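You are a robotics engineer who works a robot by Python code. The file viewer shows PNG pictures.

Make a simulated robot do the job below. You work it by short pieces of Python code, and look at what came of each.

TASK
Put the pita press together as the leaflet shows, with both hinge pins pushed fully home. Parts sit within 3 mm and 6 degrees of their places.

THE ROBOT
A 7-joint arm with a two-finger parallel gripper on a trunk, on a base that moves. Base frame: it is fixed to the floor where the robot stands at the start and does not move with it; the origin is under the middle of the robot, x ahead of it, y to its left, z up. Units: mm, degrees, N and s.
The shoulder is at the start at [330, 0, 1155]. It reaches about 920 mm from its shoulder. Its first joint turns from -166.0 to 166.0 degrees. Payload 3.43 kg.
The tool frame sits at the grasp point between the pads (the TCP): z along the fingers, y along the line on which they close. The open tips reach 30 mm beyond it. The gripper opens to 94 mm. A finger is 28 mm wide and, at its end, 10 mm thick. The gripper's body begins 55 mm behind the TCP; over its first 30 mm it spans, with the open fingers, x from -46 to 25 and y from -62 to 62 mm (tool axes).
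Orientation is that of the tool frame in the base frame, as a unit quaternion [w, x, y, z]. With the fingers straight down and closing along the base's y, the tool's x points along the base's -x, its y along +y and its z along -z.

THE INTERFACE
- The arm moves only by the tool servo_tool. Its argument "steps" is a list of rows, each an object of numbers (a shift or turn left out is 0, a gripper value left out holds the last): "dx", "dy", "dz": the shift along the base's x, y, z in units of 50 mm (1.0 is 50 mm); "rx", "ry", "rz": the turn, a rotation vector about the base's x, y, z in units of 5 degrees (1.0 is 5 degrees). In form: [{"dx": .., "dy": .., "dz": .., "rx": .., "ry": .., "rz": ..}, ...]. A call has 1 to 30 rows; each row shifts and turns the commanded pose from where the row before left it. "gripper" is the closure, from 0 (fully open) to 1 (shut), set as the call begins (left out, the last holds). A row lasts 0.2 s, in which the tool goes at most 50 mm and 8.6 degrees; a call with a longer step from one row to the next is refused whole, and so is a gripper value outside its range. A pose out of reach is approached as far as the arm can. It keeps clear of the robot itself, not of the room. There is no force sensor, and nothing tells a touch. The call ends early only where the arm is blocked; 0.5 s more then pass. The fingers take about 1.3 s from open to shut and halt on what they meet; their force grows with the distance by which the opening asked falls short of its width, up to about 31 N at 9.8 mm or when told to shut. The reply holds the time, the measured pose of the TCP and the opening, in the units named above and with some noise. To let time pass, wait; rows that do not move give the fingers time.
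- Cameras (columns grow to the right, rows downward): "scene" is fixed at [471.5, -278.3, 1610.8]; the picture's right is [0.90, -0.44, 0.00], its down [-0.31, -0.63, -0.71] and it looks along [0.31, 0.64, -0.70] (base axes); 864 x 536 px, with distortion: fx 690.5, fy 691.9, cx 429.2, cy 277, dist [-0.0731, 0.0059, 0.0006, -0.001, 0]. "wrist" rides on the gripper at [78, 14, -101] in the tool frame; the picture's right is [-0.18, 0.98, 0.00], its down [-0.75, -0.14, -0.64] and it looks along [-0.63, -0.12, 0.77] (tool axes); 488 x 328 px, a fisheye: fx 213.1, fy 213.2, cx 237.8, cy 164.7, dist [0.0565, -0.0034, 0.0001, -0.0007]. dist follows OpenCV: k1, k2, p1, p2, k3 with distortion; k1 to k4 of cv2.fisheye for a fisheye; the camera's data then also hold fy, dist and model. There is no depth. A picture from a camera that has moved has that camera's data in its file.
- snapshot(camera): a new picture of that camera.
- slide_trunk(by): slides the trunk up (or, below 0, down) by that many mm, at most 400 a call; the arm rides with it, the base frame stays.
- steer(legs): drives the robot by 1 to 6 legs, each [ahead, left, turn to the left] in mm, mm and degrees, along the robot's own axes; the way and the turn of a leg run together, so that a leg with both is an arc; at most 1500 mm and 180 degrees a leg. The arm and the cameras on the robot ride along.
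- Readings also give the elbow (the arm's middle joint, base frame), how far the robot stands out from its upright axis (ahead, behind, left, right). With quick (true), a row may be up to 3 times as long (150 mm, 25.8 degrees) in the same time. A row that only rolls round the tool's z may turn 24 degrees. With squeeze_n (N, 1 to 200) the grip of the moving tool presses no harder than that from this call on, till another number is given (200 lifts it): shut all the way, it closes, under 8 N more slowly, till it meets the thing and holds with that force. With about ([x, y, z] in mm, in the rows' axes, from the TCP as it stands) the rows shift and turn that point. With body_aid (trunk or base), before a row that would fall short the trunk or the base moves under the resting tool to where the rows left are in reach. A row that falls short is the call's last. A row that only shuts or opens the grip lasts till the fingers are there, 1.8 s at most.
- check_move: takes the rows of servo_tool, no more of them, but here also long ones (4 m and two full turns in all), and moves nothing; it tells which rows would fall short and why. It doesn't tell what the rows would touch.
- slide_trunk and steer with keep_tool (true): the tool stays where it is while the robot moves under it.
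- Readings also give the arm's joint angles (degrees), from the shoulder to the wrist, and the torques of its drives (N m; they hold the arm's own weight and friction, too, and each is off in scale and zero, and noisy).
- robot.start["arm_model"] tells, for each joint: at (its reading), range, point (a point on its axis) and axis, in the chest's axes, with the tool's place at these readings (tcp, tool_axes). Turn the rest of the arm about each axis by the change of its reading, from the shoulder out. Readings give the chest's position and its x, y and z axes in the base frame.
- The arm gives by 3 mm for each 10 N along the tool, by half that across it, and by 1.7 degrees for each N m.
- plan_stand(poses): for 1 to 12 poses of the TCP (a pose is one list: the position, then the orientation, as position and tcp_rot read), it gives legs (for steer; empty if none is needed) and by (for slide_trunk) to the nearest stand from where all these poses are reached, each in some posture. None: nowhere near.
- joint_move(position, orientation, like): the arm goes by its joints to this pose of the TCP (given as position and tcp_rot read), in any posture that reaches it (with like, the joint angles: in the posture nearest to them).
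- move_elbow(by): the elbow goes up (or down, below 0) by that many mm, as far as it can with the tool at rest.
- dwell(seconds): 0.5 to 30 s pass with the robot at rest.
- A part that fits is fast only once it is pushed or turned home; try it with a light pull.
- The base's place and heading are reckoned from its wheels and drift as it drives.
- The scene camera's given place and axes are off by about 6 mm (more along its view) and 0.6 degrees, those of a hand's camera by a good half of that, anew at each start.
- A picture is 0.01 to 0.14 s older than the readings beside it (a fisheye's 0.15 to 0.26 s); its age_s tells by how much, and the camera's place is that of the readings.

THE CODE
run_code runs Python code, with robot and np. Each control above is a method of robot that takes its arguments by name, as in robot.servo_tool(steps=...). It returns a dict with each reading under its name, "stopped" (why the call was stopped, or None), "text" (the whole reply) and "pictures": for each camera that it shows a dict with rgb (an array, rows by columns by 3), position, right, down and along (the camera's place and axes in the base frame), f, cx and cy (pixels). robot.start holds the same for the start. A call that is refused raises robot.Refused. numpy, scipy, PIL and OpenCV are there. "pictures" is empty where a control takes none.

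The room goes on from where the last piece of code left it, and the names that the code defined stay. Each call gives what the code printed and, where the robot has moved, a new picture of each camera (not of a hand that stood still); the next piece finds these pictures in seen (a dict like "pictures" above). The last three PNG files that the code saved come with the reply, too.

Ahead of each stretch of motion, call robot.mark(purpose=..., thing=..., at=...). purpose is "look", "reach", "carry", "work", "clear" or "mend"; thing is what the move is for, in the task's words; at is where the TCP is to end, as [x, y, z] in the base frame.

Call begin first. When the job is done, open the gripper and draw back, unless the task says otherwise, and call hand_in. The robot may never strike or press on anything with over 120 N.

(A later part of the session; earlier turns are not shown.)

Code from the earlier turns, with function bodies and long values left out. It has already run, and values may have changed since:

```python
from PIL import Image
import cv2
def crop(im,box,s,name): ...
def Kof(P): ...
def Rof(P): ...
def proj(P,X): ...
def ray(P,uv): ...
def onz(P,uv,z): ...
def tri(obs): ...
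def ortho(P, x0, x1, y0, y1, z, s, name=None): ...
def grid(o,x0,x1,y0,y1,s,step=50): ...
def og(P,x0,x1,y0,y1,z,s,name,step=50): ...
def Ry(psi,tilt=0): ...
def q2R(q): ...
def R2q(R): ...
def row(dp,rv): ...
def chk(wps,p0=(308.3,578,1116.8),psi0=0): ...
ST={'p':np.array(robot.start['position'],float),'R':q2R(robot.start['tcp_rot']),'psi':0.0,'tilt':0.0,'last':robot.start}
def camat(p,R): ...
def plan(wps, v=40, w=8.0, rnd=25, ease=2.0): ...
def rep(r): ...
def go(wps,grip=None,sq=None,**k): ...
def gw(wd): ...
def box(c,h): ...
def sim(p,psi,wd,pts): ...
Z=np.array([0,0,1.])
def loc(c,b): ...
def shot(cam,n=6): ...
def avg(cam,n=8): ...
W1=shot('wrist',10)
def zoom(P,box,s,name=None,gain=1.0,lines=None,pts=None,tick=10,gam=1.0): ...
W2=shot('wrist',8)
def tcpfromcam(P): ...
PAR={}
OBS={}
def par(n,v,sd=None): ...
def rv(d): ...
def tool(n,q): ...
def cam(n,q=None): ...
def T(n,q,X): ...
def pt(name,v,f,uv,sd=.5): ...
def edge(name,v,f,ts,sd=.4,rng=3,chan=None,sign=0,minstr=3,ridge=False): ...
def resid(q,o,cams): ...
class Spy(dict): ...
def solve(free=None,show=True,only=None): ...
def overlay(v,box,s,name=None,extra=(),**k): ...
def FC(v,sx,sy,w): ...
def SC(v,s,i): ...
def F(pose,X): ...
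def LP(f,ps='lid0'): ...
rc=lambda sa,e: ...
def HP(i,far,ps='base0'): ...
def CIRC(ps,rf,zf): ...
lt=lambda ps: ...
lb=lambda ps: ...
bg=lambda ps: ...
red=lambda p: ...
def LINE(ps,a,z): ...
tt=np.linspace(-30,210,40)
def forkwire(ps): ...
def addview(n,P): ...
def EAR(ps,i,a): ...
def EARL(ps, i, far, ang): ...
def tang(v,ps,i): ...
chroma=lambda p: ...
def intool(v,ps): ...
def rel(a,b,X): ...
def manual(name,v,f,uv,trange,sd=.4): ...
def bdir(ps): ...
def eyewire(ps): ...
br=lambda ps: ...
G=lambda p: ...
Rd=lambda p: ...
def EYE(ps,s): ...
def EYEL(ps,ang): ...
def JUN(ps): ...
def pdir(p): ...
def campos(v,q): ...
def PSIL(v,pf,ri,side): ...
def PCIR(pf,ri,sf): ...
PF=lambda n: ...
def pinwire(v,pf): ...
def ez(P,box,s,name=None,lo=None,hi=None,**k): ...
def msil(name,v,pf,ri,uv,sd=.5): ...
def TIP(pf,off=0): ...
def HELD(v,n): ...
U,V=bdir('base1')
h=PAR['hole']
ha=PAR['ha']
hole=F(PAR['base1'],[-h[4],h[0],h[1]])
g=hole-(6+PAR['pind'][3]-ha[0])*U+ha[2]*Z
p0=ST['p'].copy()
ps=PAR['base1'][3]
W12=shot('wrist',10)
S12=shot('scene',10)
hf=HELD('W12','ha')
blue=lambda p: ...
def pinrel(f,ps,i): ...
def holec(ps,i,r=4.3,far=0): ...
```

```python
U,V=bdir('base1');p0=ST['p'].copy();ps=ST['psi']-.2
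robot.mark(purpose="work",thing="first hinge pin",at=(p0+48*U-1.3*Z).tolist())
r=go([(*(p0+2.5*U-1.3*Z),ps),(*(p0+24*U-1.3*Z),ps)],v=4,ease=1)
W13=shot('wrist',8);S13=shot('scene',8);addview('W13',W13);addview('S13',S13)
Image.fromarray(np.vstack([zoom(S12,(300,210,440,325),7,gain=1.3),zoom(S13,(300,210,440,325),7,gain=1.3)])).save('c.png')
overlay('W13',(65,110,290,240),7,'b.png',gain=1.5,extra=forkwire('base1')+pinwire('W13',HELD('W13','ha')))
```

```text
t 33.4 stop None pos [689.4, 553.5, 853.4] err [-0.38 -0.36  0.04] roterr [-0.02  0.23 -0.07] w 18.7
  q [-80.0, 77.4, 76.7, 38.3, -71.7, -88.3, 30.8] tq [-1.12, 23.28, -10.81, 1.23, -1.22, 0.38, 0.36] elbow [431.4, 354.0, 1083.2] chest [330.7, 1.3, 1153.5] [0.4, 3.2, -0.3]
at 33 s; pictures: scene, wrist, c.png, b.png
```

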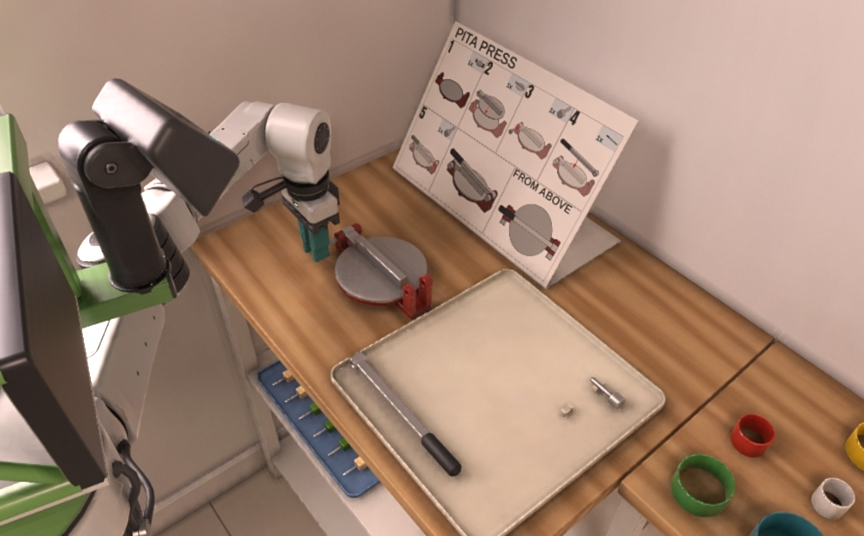

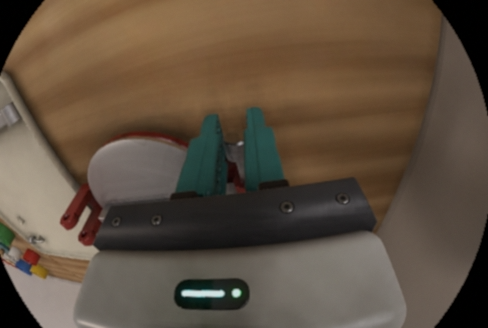

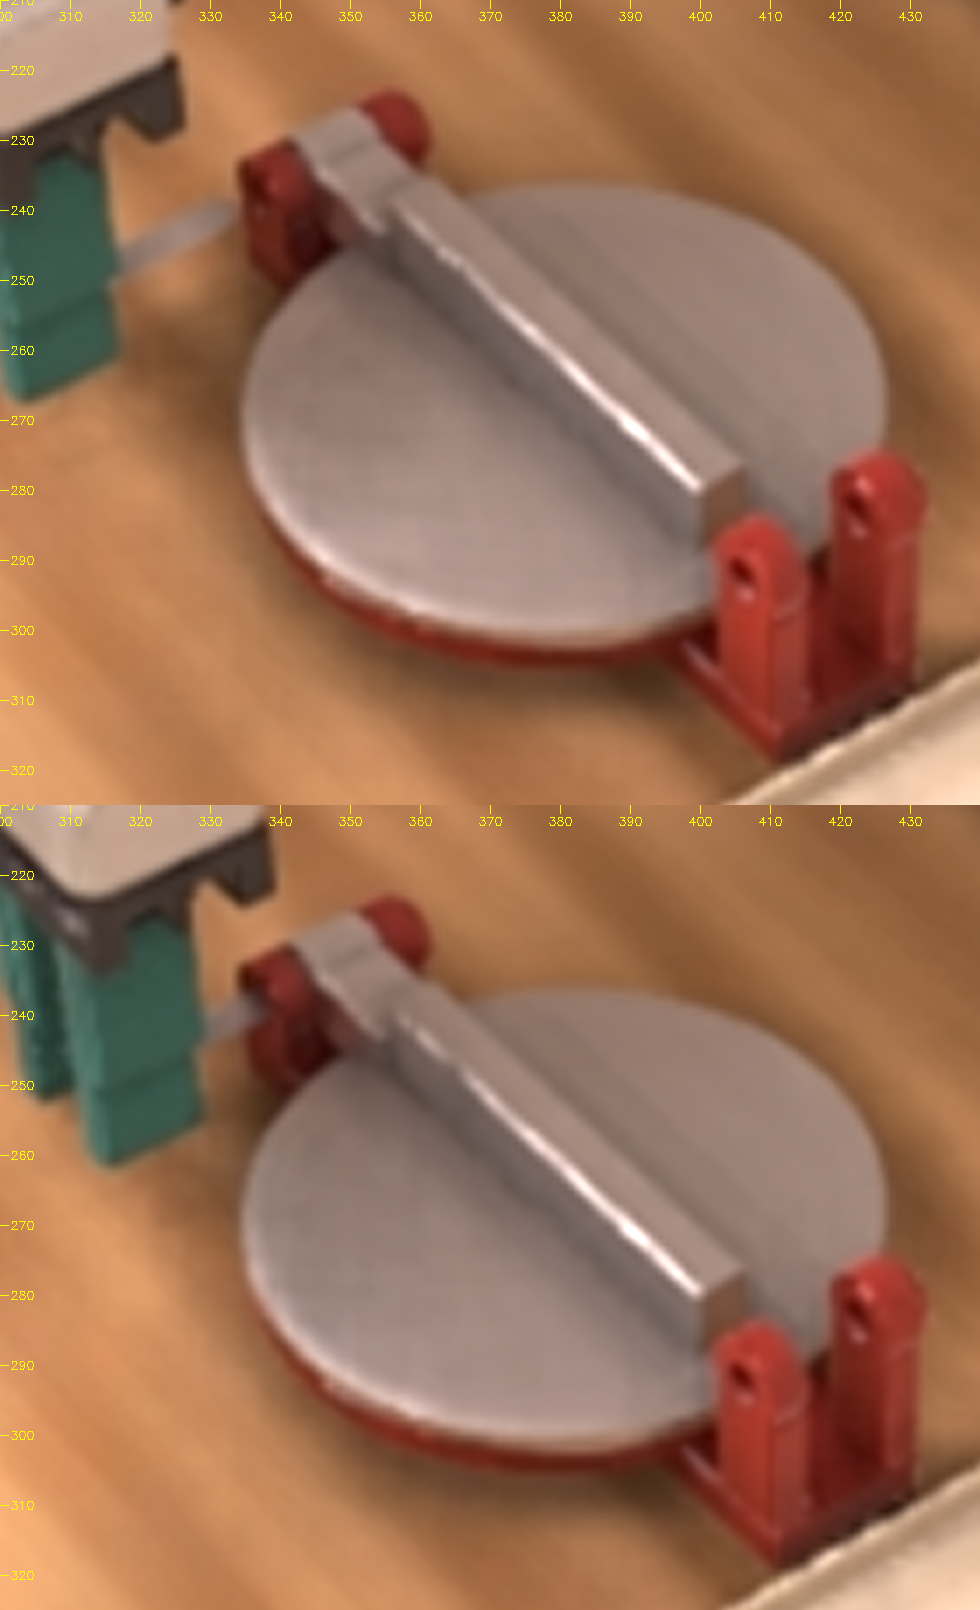

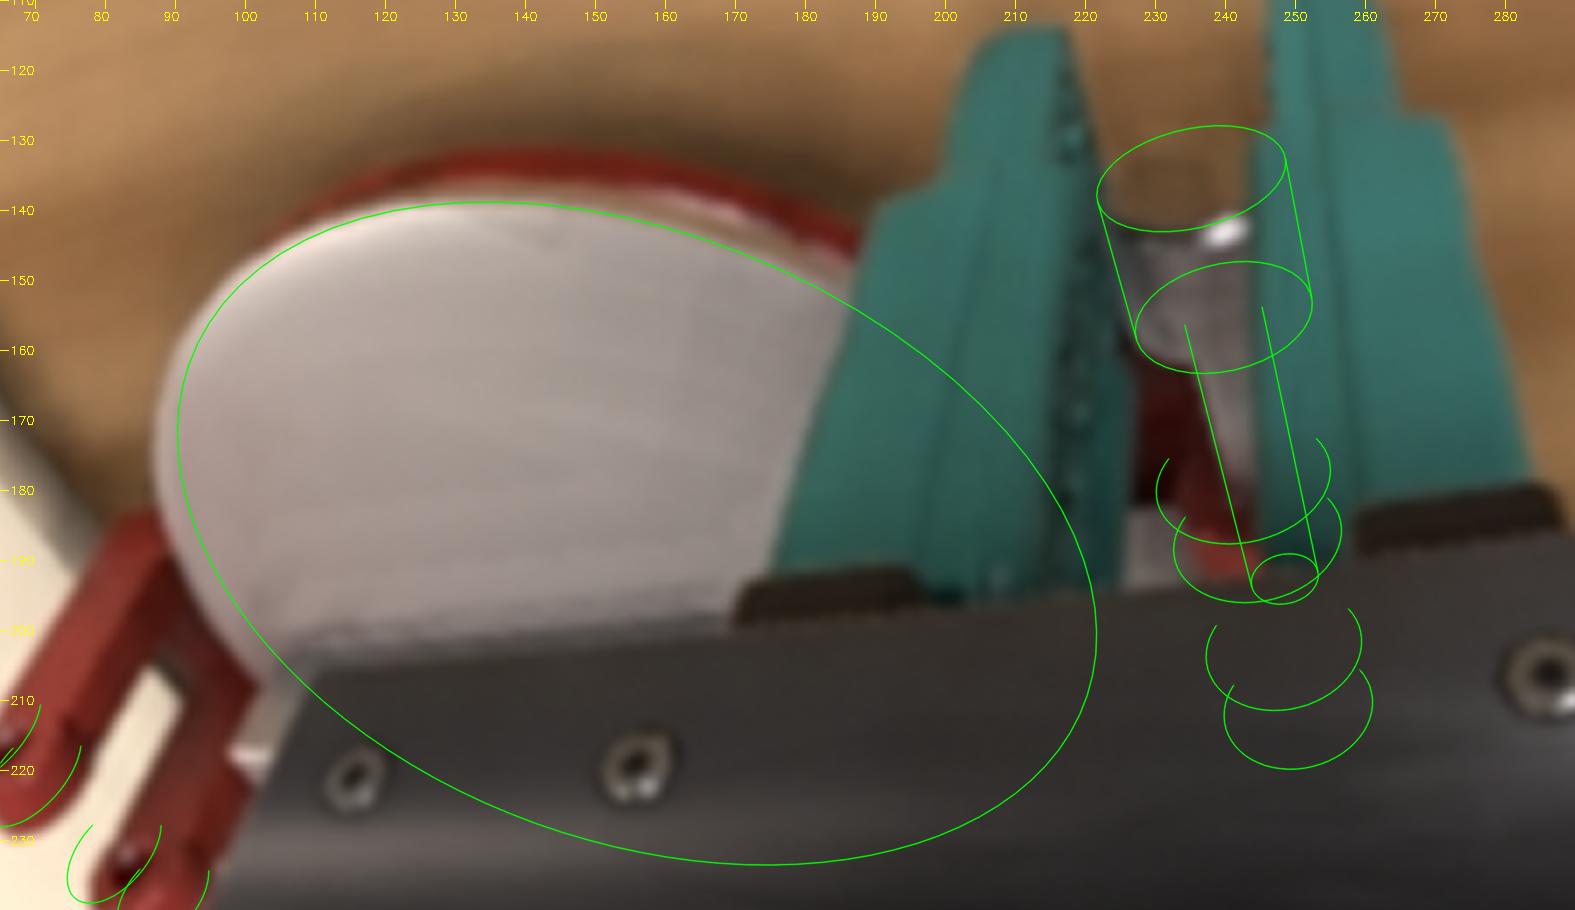

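```python
p0=ST['p'].copy()
r=go([(*(p0+24.5*U),ST['psi'])],v=4,ease=1)
W14=shot('wrist',8);S14=shot('scene',8);addview('W14',W14);addview('S14',S14)
Image.fromarray(np.vstack([zoom(S13,(300,210,440,325),7,gain=1.3),zoom(S14,(300,210,440,325),7,gain=1.3)])).save('c.png')
overlay('W14',(195,115,285,205),14,'b.png',gain=1.8,extra=pinwire('W14',HELD('W14','ha'))[4:6])
def shift(A,B,box):
    x0,y0,x1,y1=box;a=A['f32'][y0:y1,x0:x1];b=B['f32'][y0:y1,x0:x1]
    fa=(a[...,0]-a[...,1])/(a[...,0]+a[...,1]+5);fb=(b[...,0]-b[...,1])/(b[...,0]+b[...,1]+5);M=np.eye(2,3,dtype=np.float32)
    try: cv2.findTransformECC(fa.astype(np.float32),fb.astype(np.float32),M,cv2.MOTION_TRANSLATION,(3,100,1e-5),None,1)
    except Exception as e: return None
    return M[:,2]
print(shift(S12,S14,(398,270,436,312)),shift(S12,S14,(350,218,368,236)))
```

```text
t 35.2 stop None pos [712.2, 558.1, 853.8] err [-1.52 -0.97  0.44] roterr [0.08 0.35 0.05] w 18.7
  q [-73.7, 78.5, 75.0, 28.1, -71.3, -86.9, 34.5] tq [0.09, 24.38, -9.81, 1.82, -1.64, 0.06, 0.43] elbow [470.2, 342.0, 1092.0] chest [330.8, 1.4, 1153.5] [0.4, 3.2, -0.3]
[0.04 0.06] [0.01 0.03]
at 35 s; pictures: scene, wrist, c.png, b.png
```

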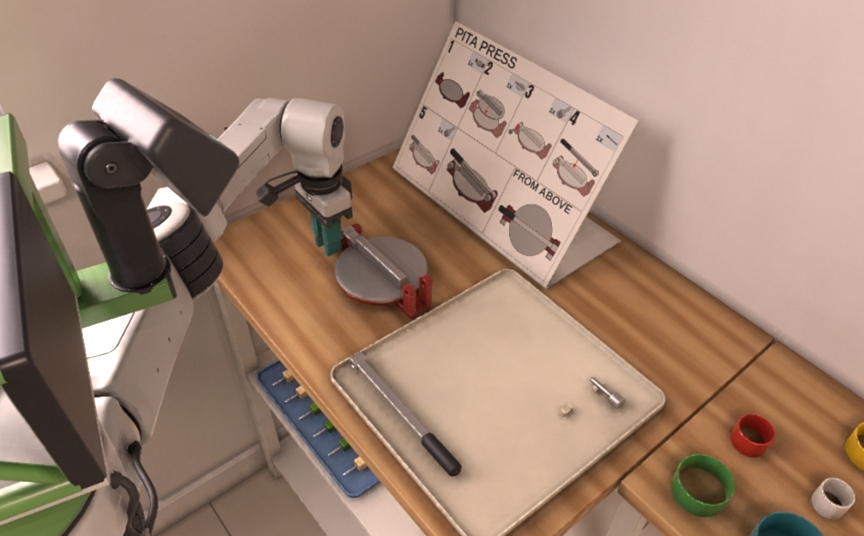

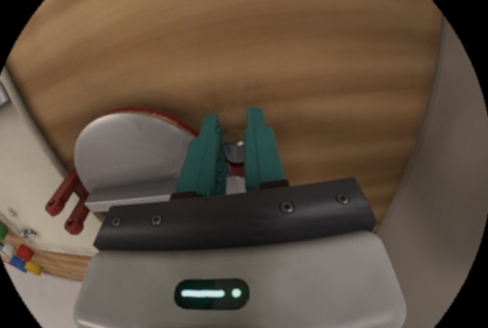

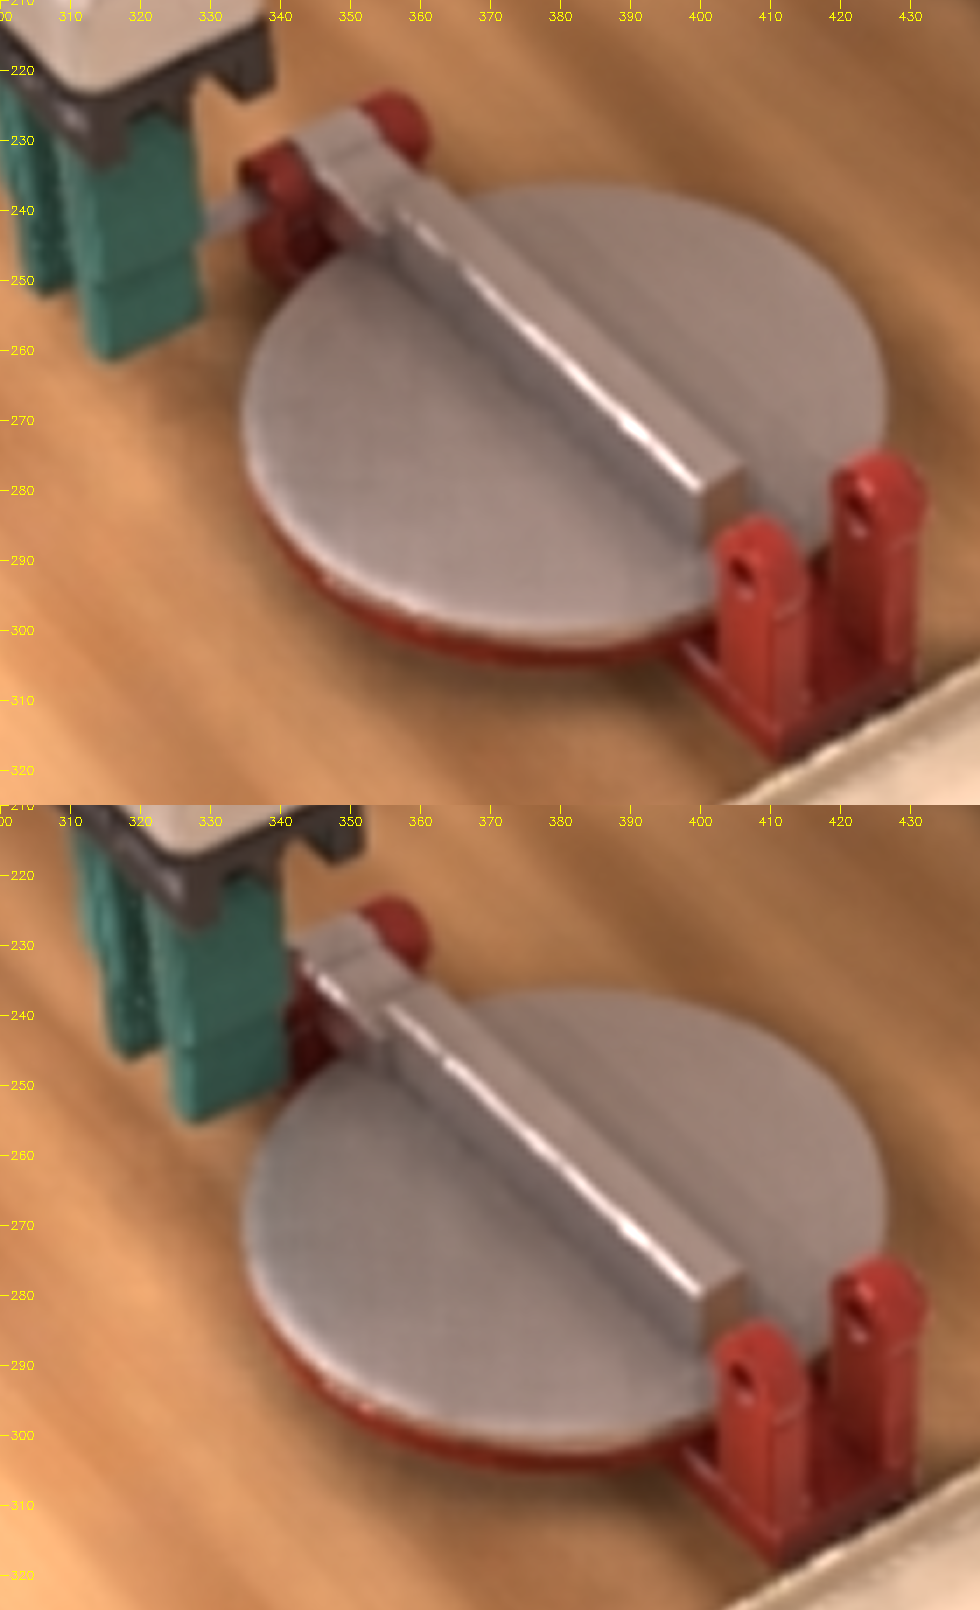

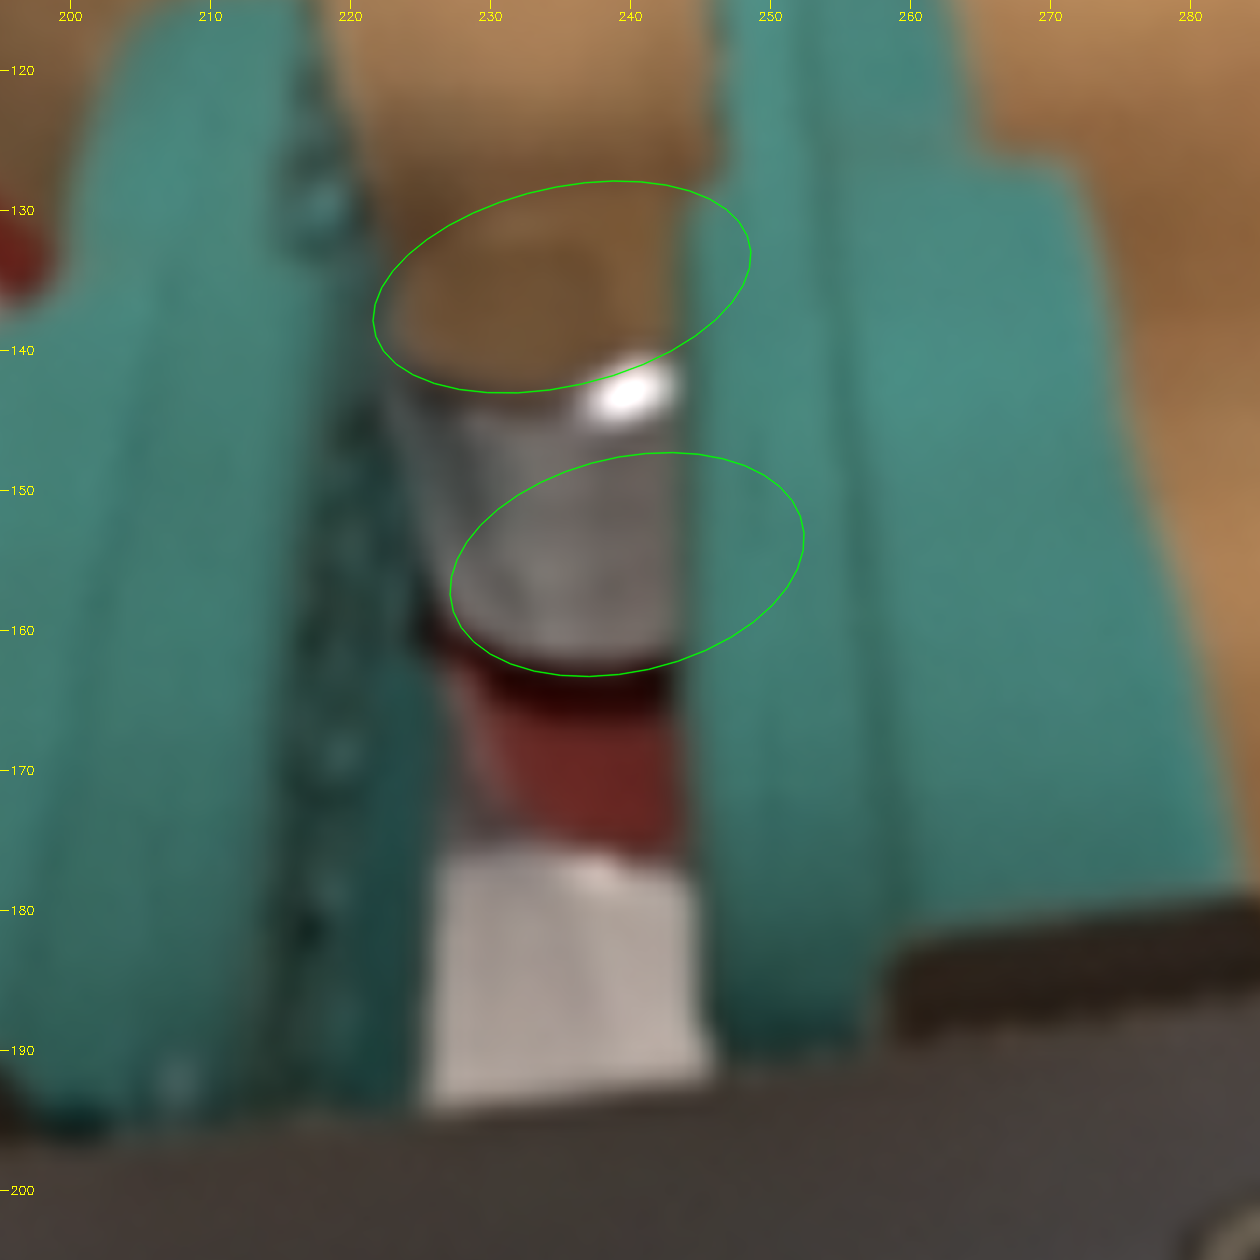

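```python
p0=ST['p'].copy()
r=go([(*(p0+4*U),ST['psi'])],v=2,ease=.5)
W15=shot('wrist',8);S15=shot('scene',8);addview('W15',W15);addview('S15',S15)
Image.fromarray(np.hstack([zoom(W14,(210,130,260,195),14,gain=1.8),zoom(W15,(210,130,260,195),14,gain=1.8)])).save('b.png')
print(shift(S12,S15,(398,270,436,312)),shift(S12,S15,(350,218,368,236)))
for W in(W14,W15): print(np.round(W['f32'][156:182,239,0]),np.round(W['f32'][156:182,239,1]),sep='\n')
```

```text
t 36.1 stop None pos [714.8, 561.2, 852.4] err [-2.83  1.28 -0.96] roterr [-0.16  0.44 -0.07] w 18.7
  q [-72.5, 78.8, 74.7, 25.8, -71.2, -86.8, 35.6] tq [1.04, 25.56, -10.32, 2.21, -1.74, 1.77, 0.43] elbow [472.4, 336.3, 1095.9] chest [330.5, 1.2, 1153.6] [0.3, 3.1, -0.3]
[-0.02  0.09] [ 0.52 -0.31]
[ 58.  57.  59.  62.  64.  62.  48.  30.  22.  23.  32.  44.  53.  56.  56.  57.  57.  57.  56.  55.  70.  94. 106. 103.  98.  96.]
[54. 53. 55. 57. 59. 56. 39. 18.  6.  4.  8. 16. 20. 21. 21. 21. 21. 22. 23. 28. 51. 81. 97. 96. 91. 89.]
[55. 55. 56. 59. 62. 59. 42. 31. 39. 48. 51. 52. 53. 54. 54. 54. 50. 49. 65. 84. 94. 95. 95. 96. 96. 96.]
[52. 51. 52. 55. 57. 53. 32. 13. 14. 18. 20. 20. 20. 20. 21. 21. 21. 27. 50. 75. 87. 89. 89. 89. 89. 90.]
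at 36 s; pictures: scene, wrist, b.png
```

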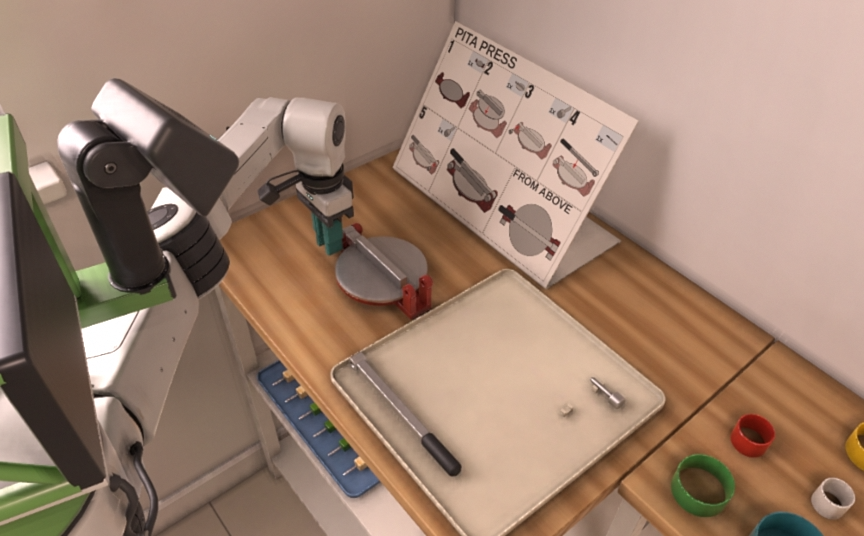

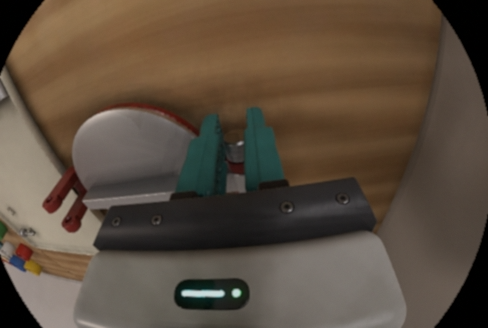

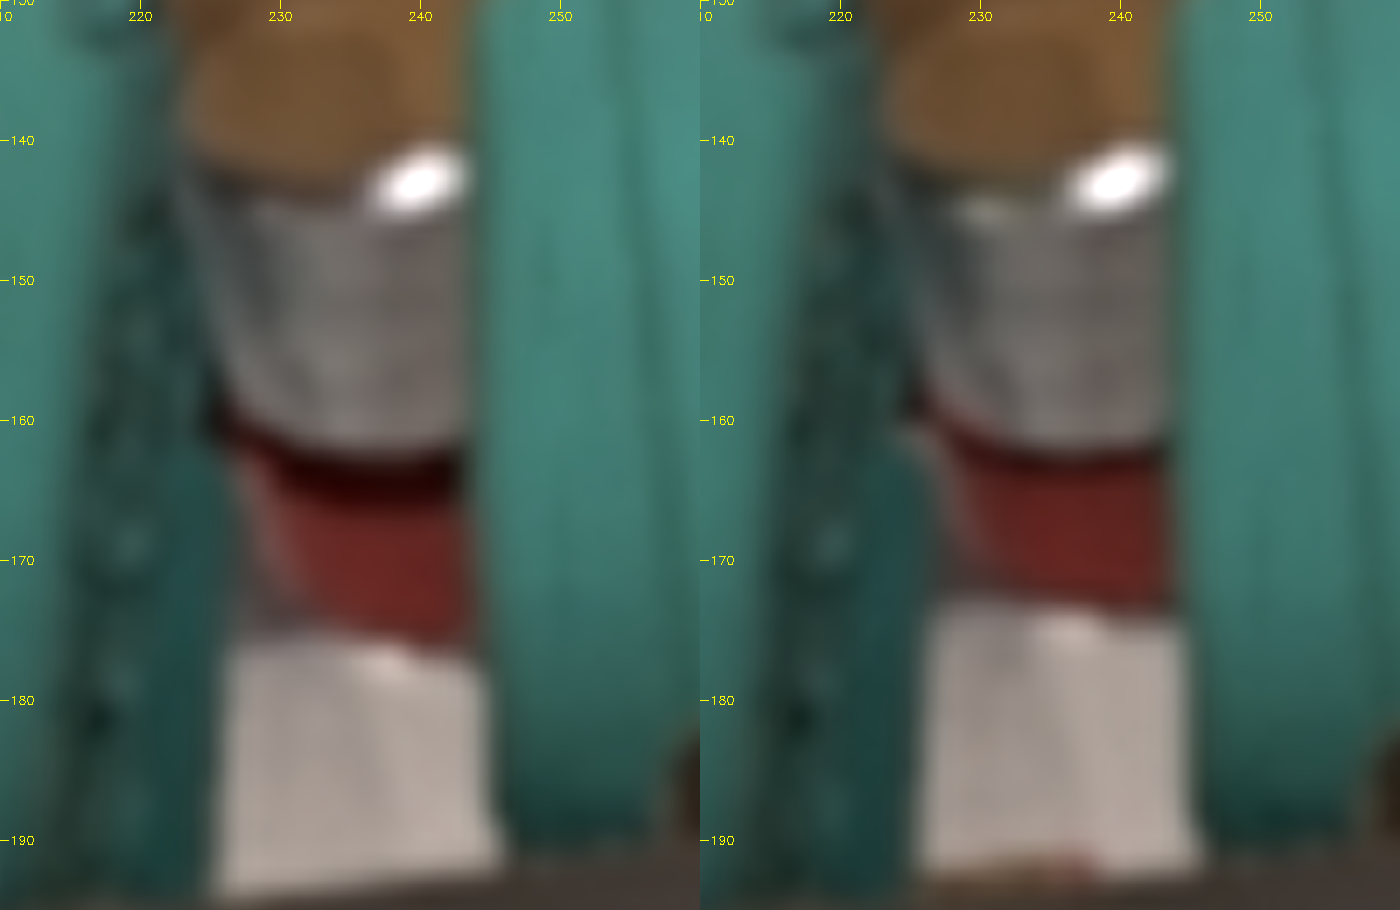

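```python
p0=ST['p'].copy()
r=go([(*(p0-3.8*U),ST['psi'])],v=2.5,ease=.5)
W16=shot('wrist',8);S16=shot('scene',8);addview('W16',W16);addview('S16',S16)
Image.fromarray(np.hstack([zoom(W15,(210,130,260,195),14,gain=1.8),zoom(W16,(210,130,260,195),14,gain=1.8)])).save('b.png')
print(shift(S12,S16,(398,270,436,312)),shift(S12,S16,(350,218,368,236)))
for W in(W15,W16): print(np.round(W['f32'][156:182,239,0]),np.round(W['f32'][156:182,239,1]),sep='\n')
```

```text
t 36.9 stop None pos [715.0, 561.1, 852.3] err [ 1.08  1.99 -1.06] roterr [0.1  0.13 0.05] w 18.7
  q [-73.1, 78.6, 74.7, 27.0, -71.1, -86.6, 35.0] tq [-1.03, 23.13, -9.06, 1.4, -1.47, -0.33, 0.48] elbow [472.4, 339.1, 1090.1] chest [330.9, 1.4, 1153.5] [0.5, 3.3, -0.3]
[-0.06  0.09] [ 0.64 -0.52]
[55. 55. 56. 59. 62. 59. 42. 31. 39. 48. 51. 52. 53. 54. 54. 54. 50. 49. 65. 84. 94. 95. 95. 96. 96. 96.]
[52. 51. 52. 55. 57. 53. 32. 13. 14. 18. 20. 20. 20. 20. 21. 21. 21. 27. 50. 75. 87. 89. 89. 89. 89. 90.]
[ 57.  57.  58.  61.  63.  61.  43.  31.  38.  47.  50.  51.  51.  52.  52.  53.  49.  51.  72.  91.  99. 100.  99.  99. 100. 100.]
[53. 53. 55. 57. 59. 55. 33. 14. 14. 19. 19. 20. 20. 20. 20. 21. 21. 29. 57. 81. 91. 93. 92. 92. 92. 93.]
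at 37 s; pictures: scene, wrist, b.png
```

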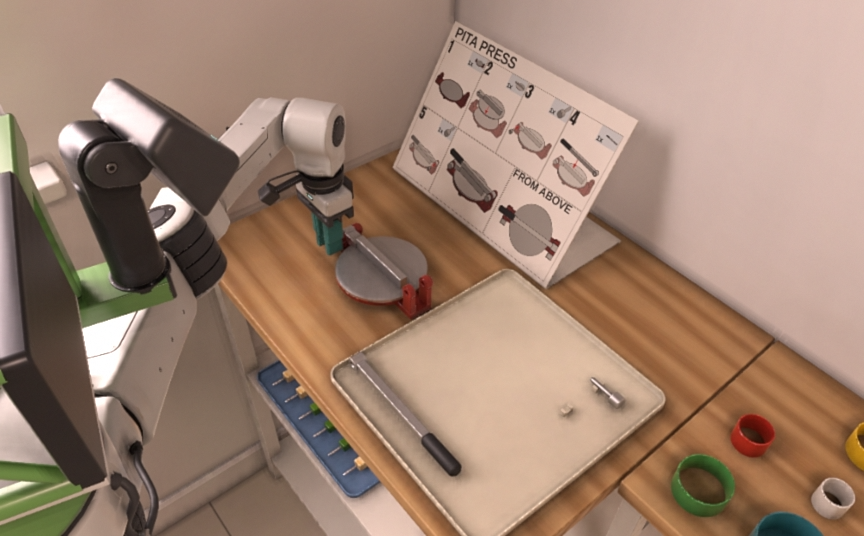

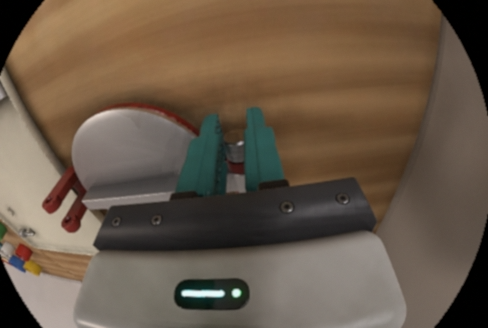

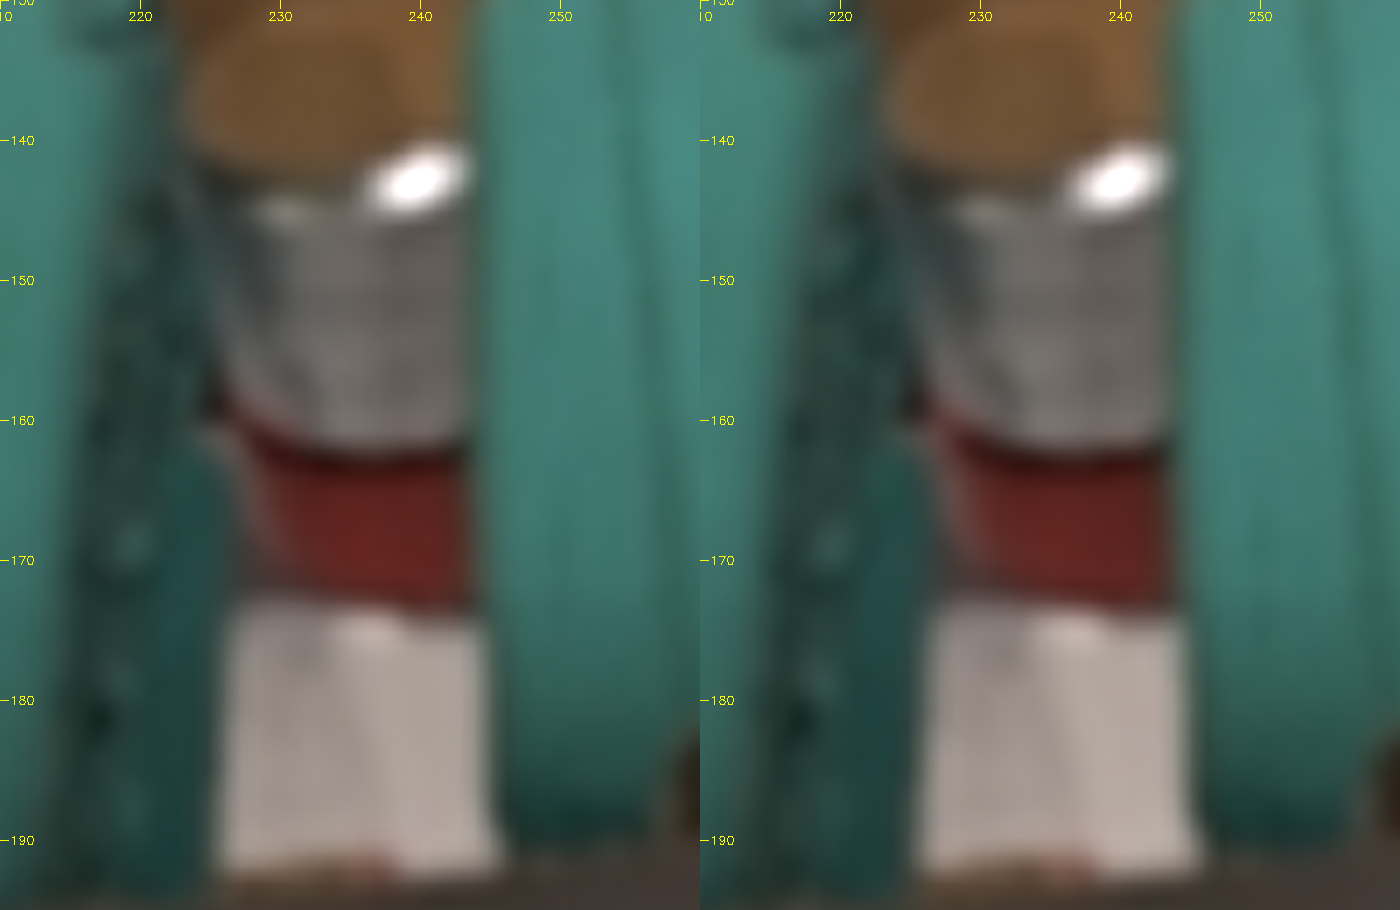

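```python
Image.fromarray(np.hstack([zoom(S16,(340,345,400,405),12,gain=1.2),zoom(S16,(410,420,470,480),12,gain=1.2)])).save('a.png')
zoom(W1,(0,45,115,120),13,'b.png',gain=1.4)
Image.fromarray(np.hstack([zoom(W2,(365,130,415,190),12,gain=1.2),zoom(W2,(390,20,440,80),12,gain=1.2)])).save('c.png')
```

```text
at 37 s; pictures: a.png, b.png, c.png
```

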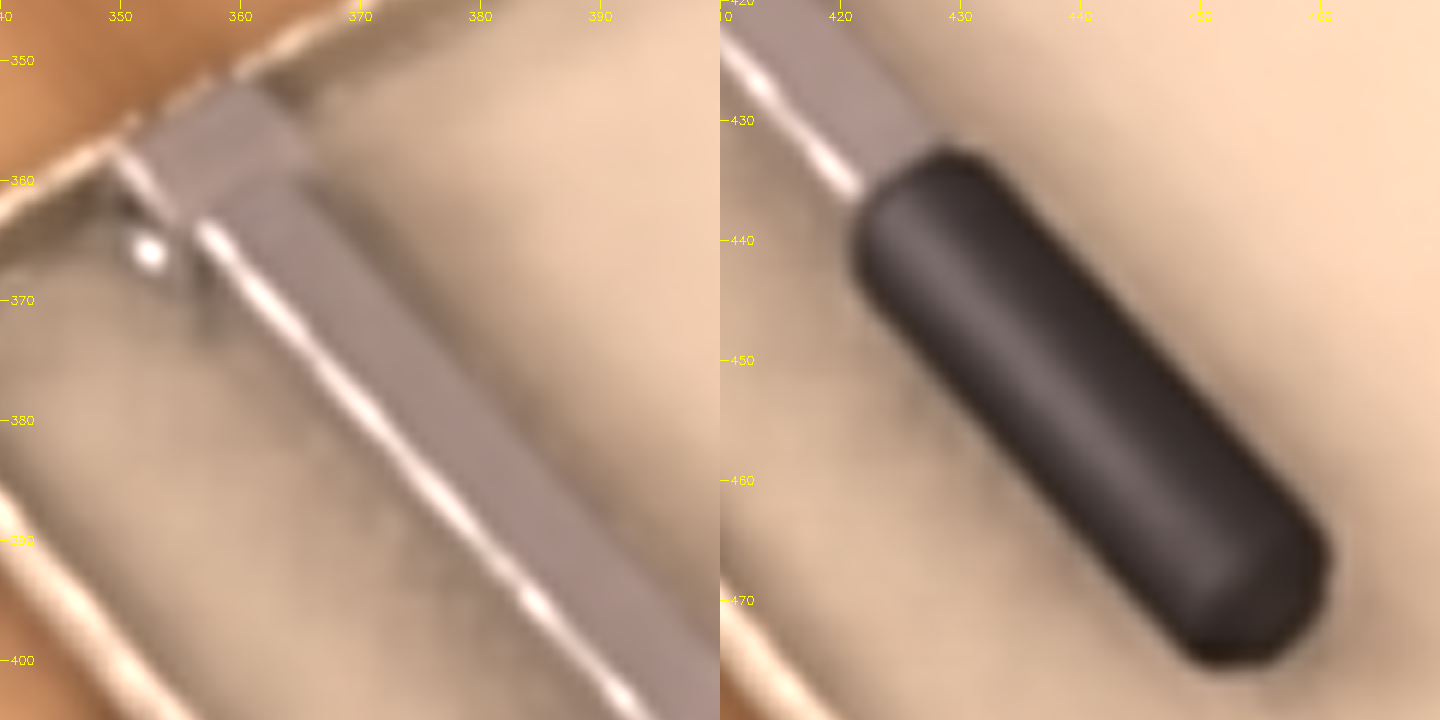

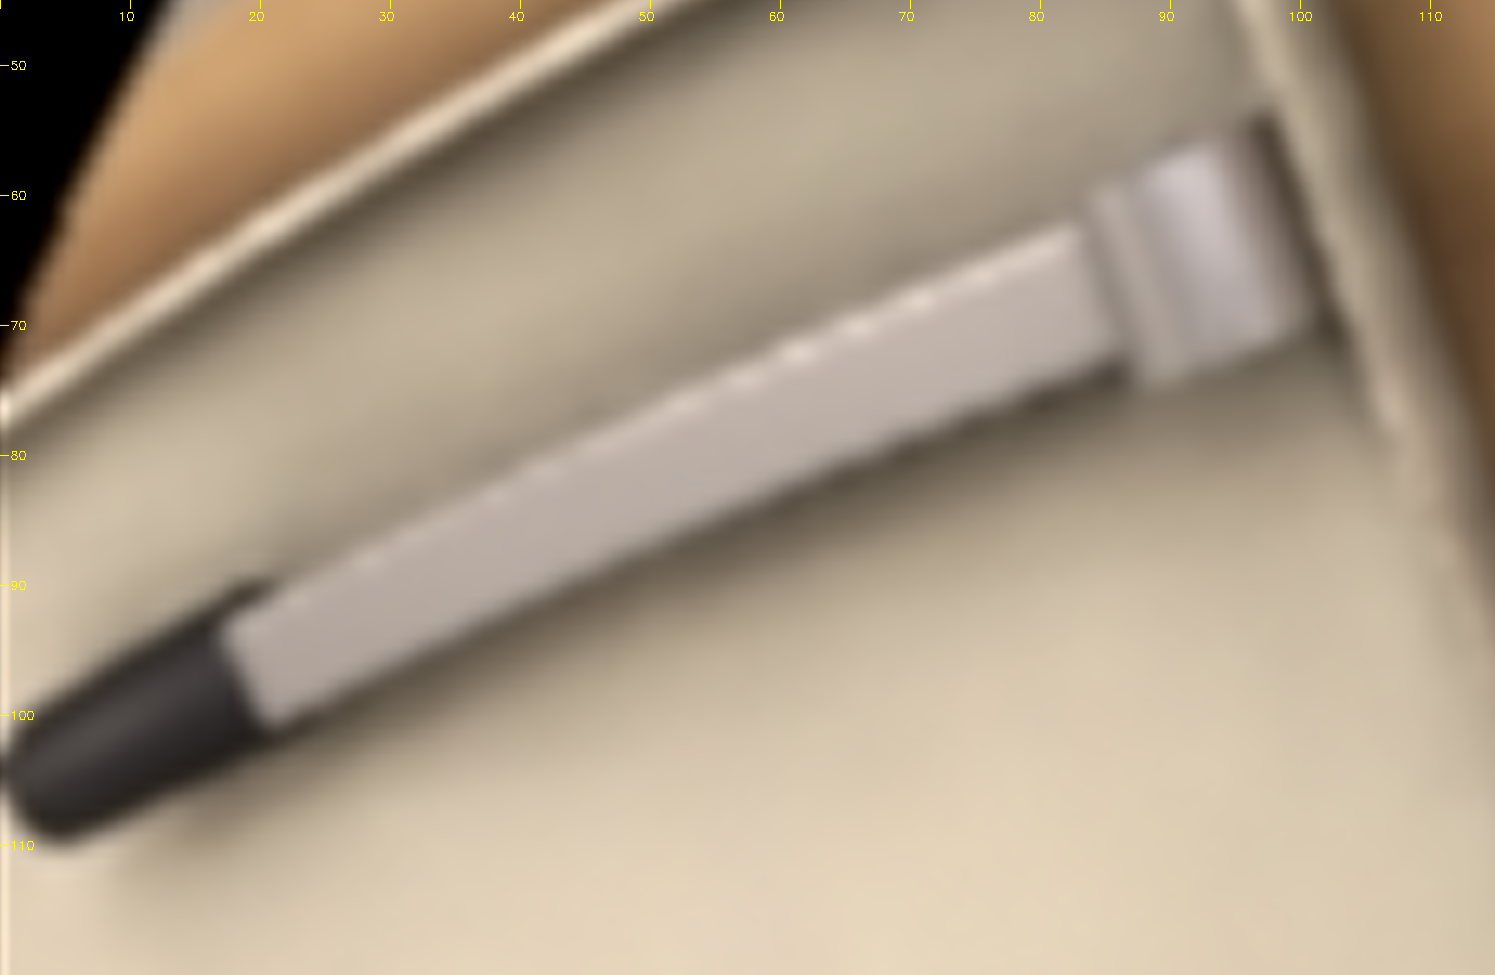

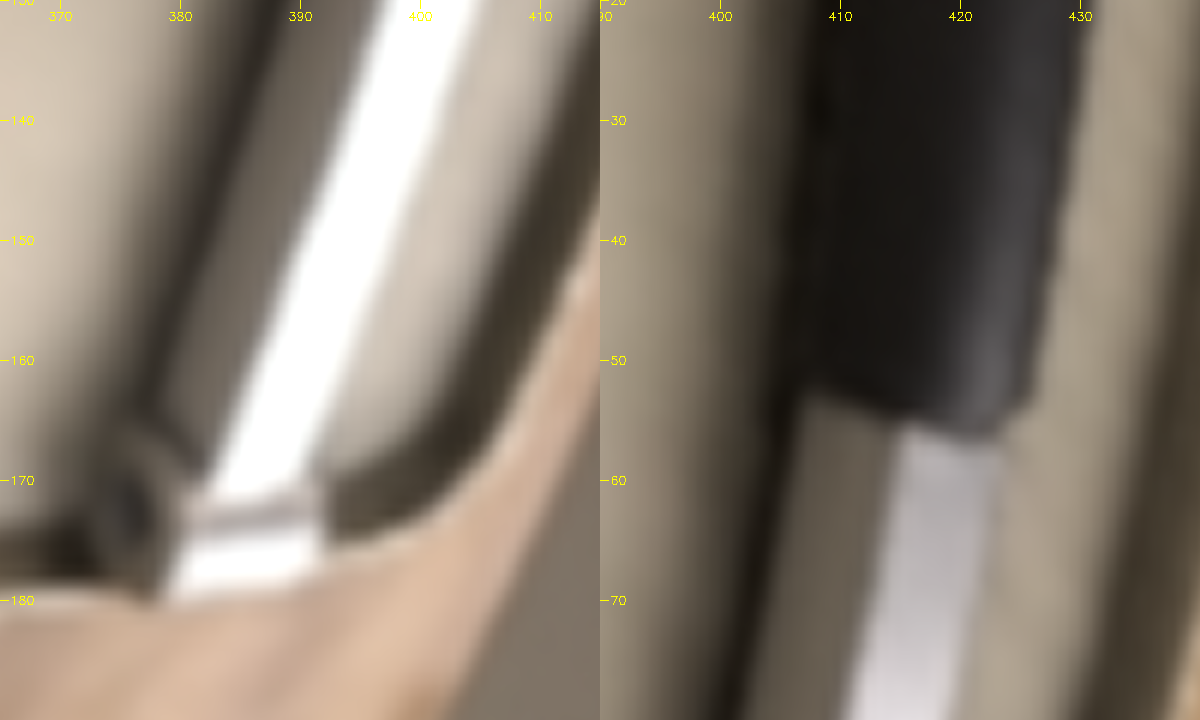

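```python
def FL(p,X):
    X=np.array(X,float);e=np.radians(p[4]);c,s=np.cos(e),np.sin(e);return F(p[:4],X@np.array([[1,0,0],[0,c,s],[0,-s,c]]))
e0=onz(cam('S16'),[(352.3,363.8)],812)[0];print(e0)
par('lev0',[e0[0]+10,e0[1]+2,812,11.5,0],[20,20,3,5,2]);par('bar',[7,7,-165,10,-235],[1,1,20,2,20]) # half w, half h, handle start, handle r, end
LV=lambda n:(lambda q:q[n])
def BE(lf,sa,sz): return lambda q,t:FL(lf(q),np.c_[np.full(len(t),sa*q['bar'][0]),t,np.full(len(t),sz*q['bar'][1])])
def LE(lf,sa): return lambda q,t:FL(lf(q),np.c_[np.full(len(t),sa*q['eye'][0]),q['eyer'][0]*np.cos(np.radians(t)),q['eyer'][0]*np.sin(np.radians(t))])
def LEL(lf,ang): return lambda q,t:FL(lf(q),np.c_[t,np.full(len(t),q['eyer'][0]*np.cos(np.radians(ang))),np.full(len(t),q['eyer'][0]*np.sin(np.radians(ang)))])
def LJ(lf): return lambda q,t:FL(lf(q),np.c_[t,np.full(len(t),-np.sqrt(max(q['eyer'][0]**2-q['bar'][1]**2,1))),np.full(len(t),q['bar'][1])])
def HS(v,lf,side):
    def f(q,t):
        p=lf(q);d=FL(p,[0,1,0])-p[:3];c=campos(v,q)-p[:3];c=c-d*(c@d);D=np.linalg.norm(c);c/=D;r=q['bar'][3];n=np.cross(d,c)
        return p[:3]+np.outer(t,d)+r*(c*r/D+side*n*np.sqrt(1-(r/D)**2))
    return f
lf=LV('lev0');LPt=lambda f,lf=lf:(lambda q:FL(lf(q),f(q)))
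pt('lvh0','S16',LPt(lambda q:[-q['eye'][0],0,0]),(352,363.8),.7);pt('lvh2','W2',LPt(lambda q:[q['eye'][0],0,0]),(375.5,172.7),.5)
for n,v,sa,sz,uv in[('a','W1',-1,1,(17,93)),('b','W1',1,1,(21,101.3)),('c','W2',1,1,(415,55.3)),('d','W2',-1,1,(423.7,57)),('e','W2',1,-1,(406.7,52))]:
    pt('lvc'+n,v,LPt(lambda q,sa=sa,sz=sz:[sa*q['bar'][0],q['bar'][2],sz*q['bar'][1]]),uv,.7)
manual('lvb1','W1',BE(lf,1,1),[(30,96.5),(60,83),(84,73.7)],(-170,-5));manual('lvb2','W1',BE(lf,-1,1),[(30,86.5),(60,71.7),(81,62.5)],(-170,-5))
manual('lvb3','S16',BE(lf,1,1),[(368,364),(385,382.7),(398,396.7),(421,423)],(-170,-5),.7);manual('lvb4','S16',BE(lf,-1,1),[(358,365.7),(384,395),(419,434)],(-170,-5),.7)
manual('lvb5','W2',BE(lf,1,1),[(382.7,169),(390,147),(410.7,79)],(-170,-5),.7);manual('lvb6','W2',BE(lf,-1,1),[(390.7,168),(398,147),(418.8,79)],(-170,-5),.7);manual('lvb7','W2',BE(lf,1,-1),[(378.5,162),(383,146),(402,79)],(-170,-5),.7)
pt('lvend','S16',LPt(lambda q:[0,q['bar'][4],0]),(456,471.3),1)
solve(free=['lev0','bar'],show=False)
print([edge('lvhs%d'%s,'S16',HS('S16',lf,s),np.r_[-222:-175:8],rng=3,chan=G,sd=.3) for s in(-1,1)])
solve(show=False)
for k in('lev0','bar','lid0','lidd','pa','hole','rib','base1'):print(k,PAR[k])
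def levwire(lf): return [BE(lf,a,b)(PAR,np.linspace(PAR['bar'][2],-7,20)) for a in(-1,1) for b in(-1,1)]+[LE(lf,s)(PAR,np.r_[0:361:10]) for s in(-1,1)]
overlay('W1',(0,45,115,120),12,'b.png',gain=1.4,extra=levwire(lf));overlay('S16',(330,340,480,490),8,'a.png',extra=levwire(lf))
```

```text
[660.59 318.79 812.  ]
[6, 6]
lev0 [669.59 319.63 812.47  11.77   0.26]
bar [   6.78    6.47 -160.27    9.98 -222.98]
lid0 [881.78 255.75 807.29  16.43]
lidd [74.61  5.59]
pa [901.53  93.21 812.   102.41   0.61]
hole [ 94.61  11.19 -94.88  34.05  20.39 -10.42]
rib [  6.52  21.44 -61.68  60.54]
base1 [772.39 473.88 819.45  12.26]
at 37 s; pictures: b.png, a.png
```

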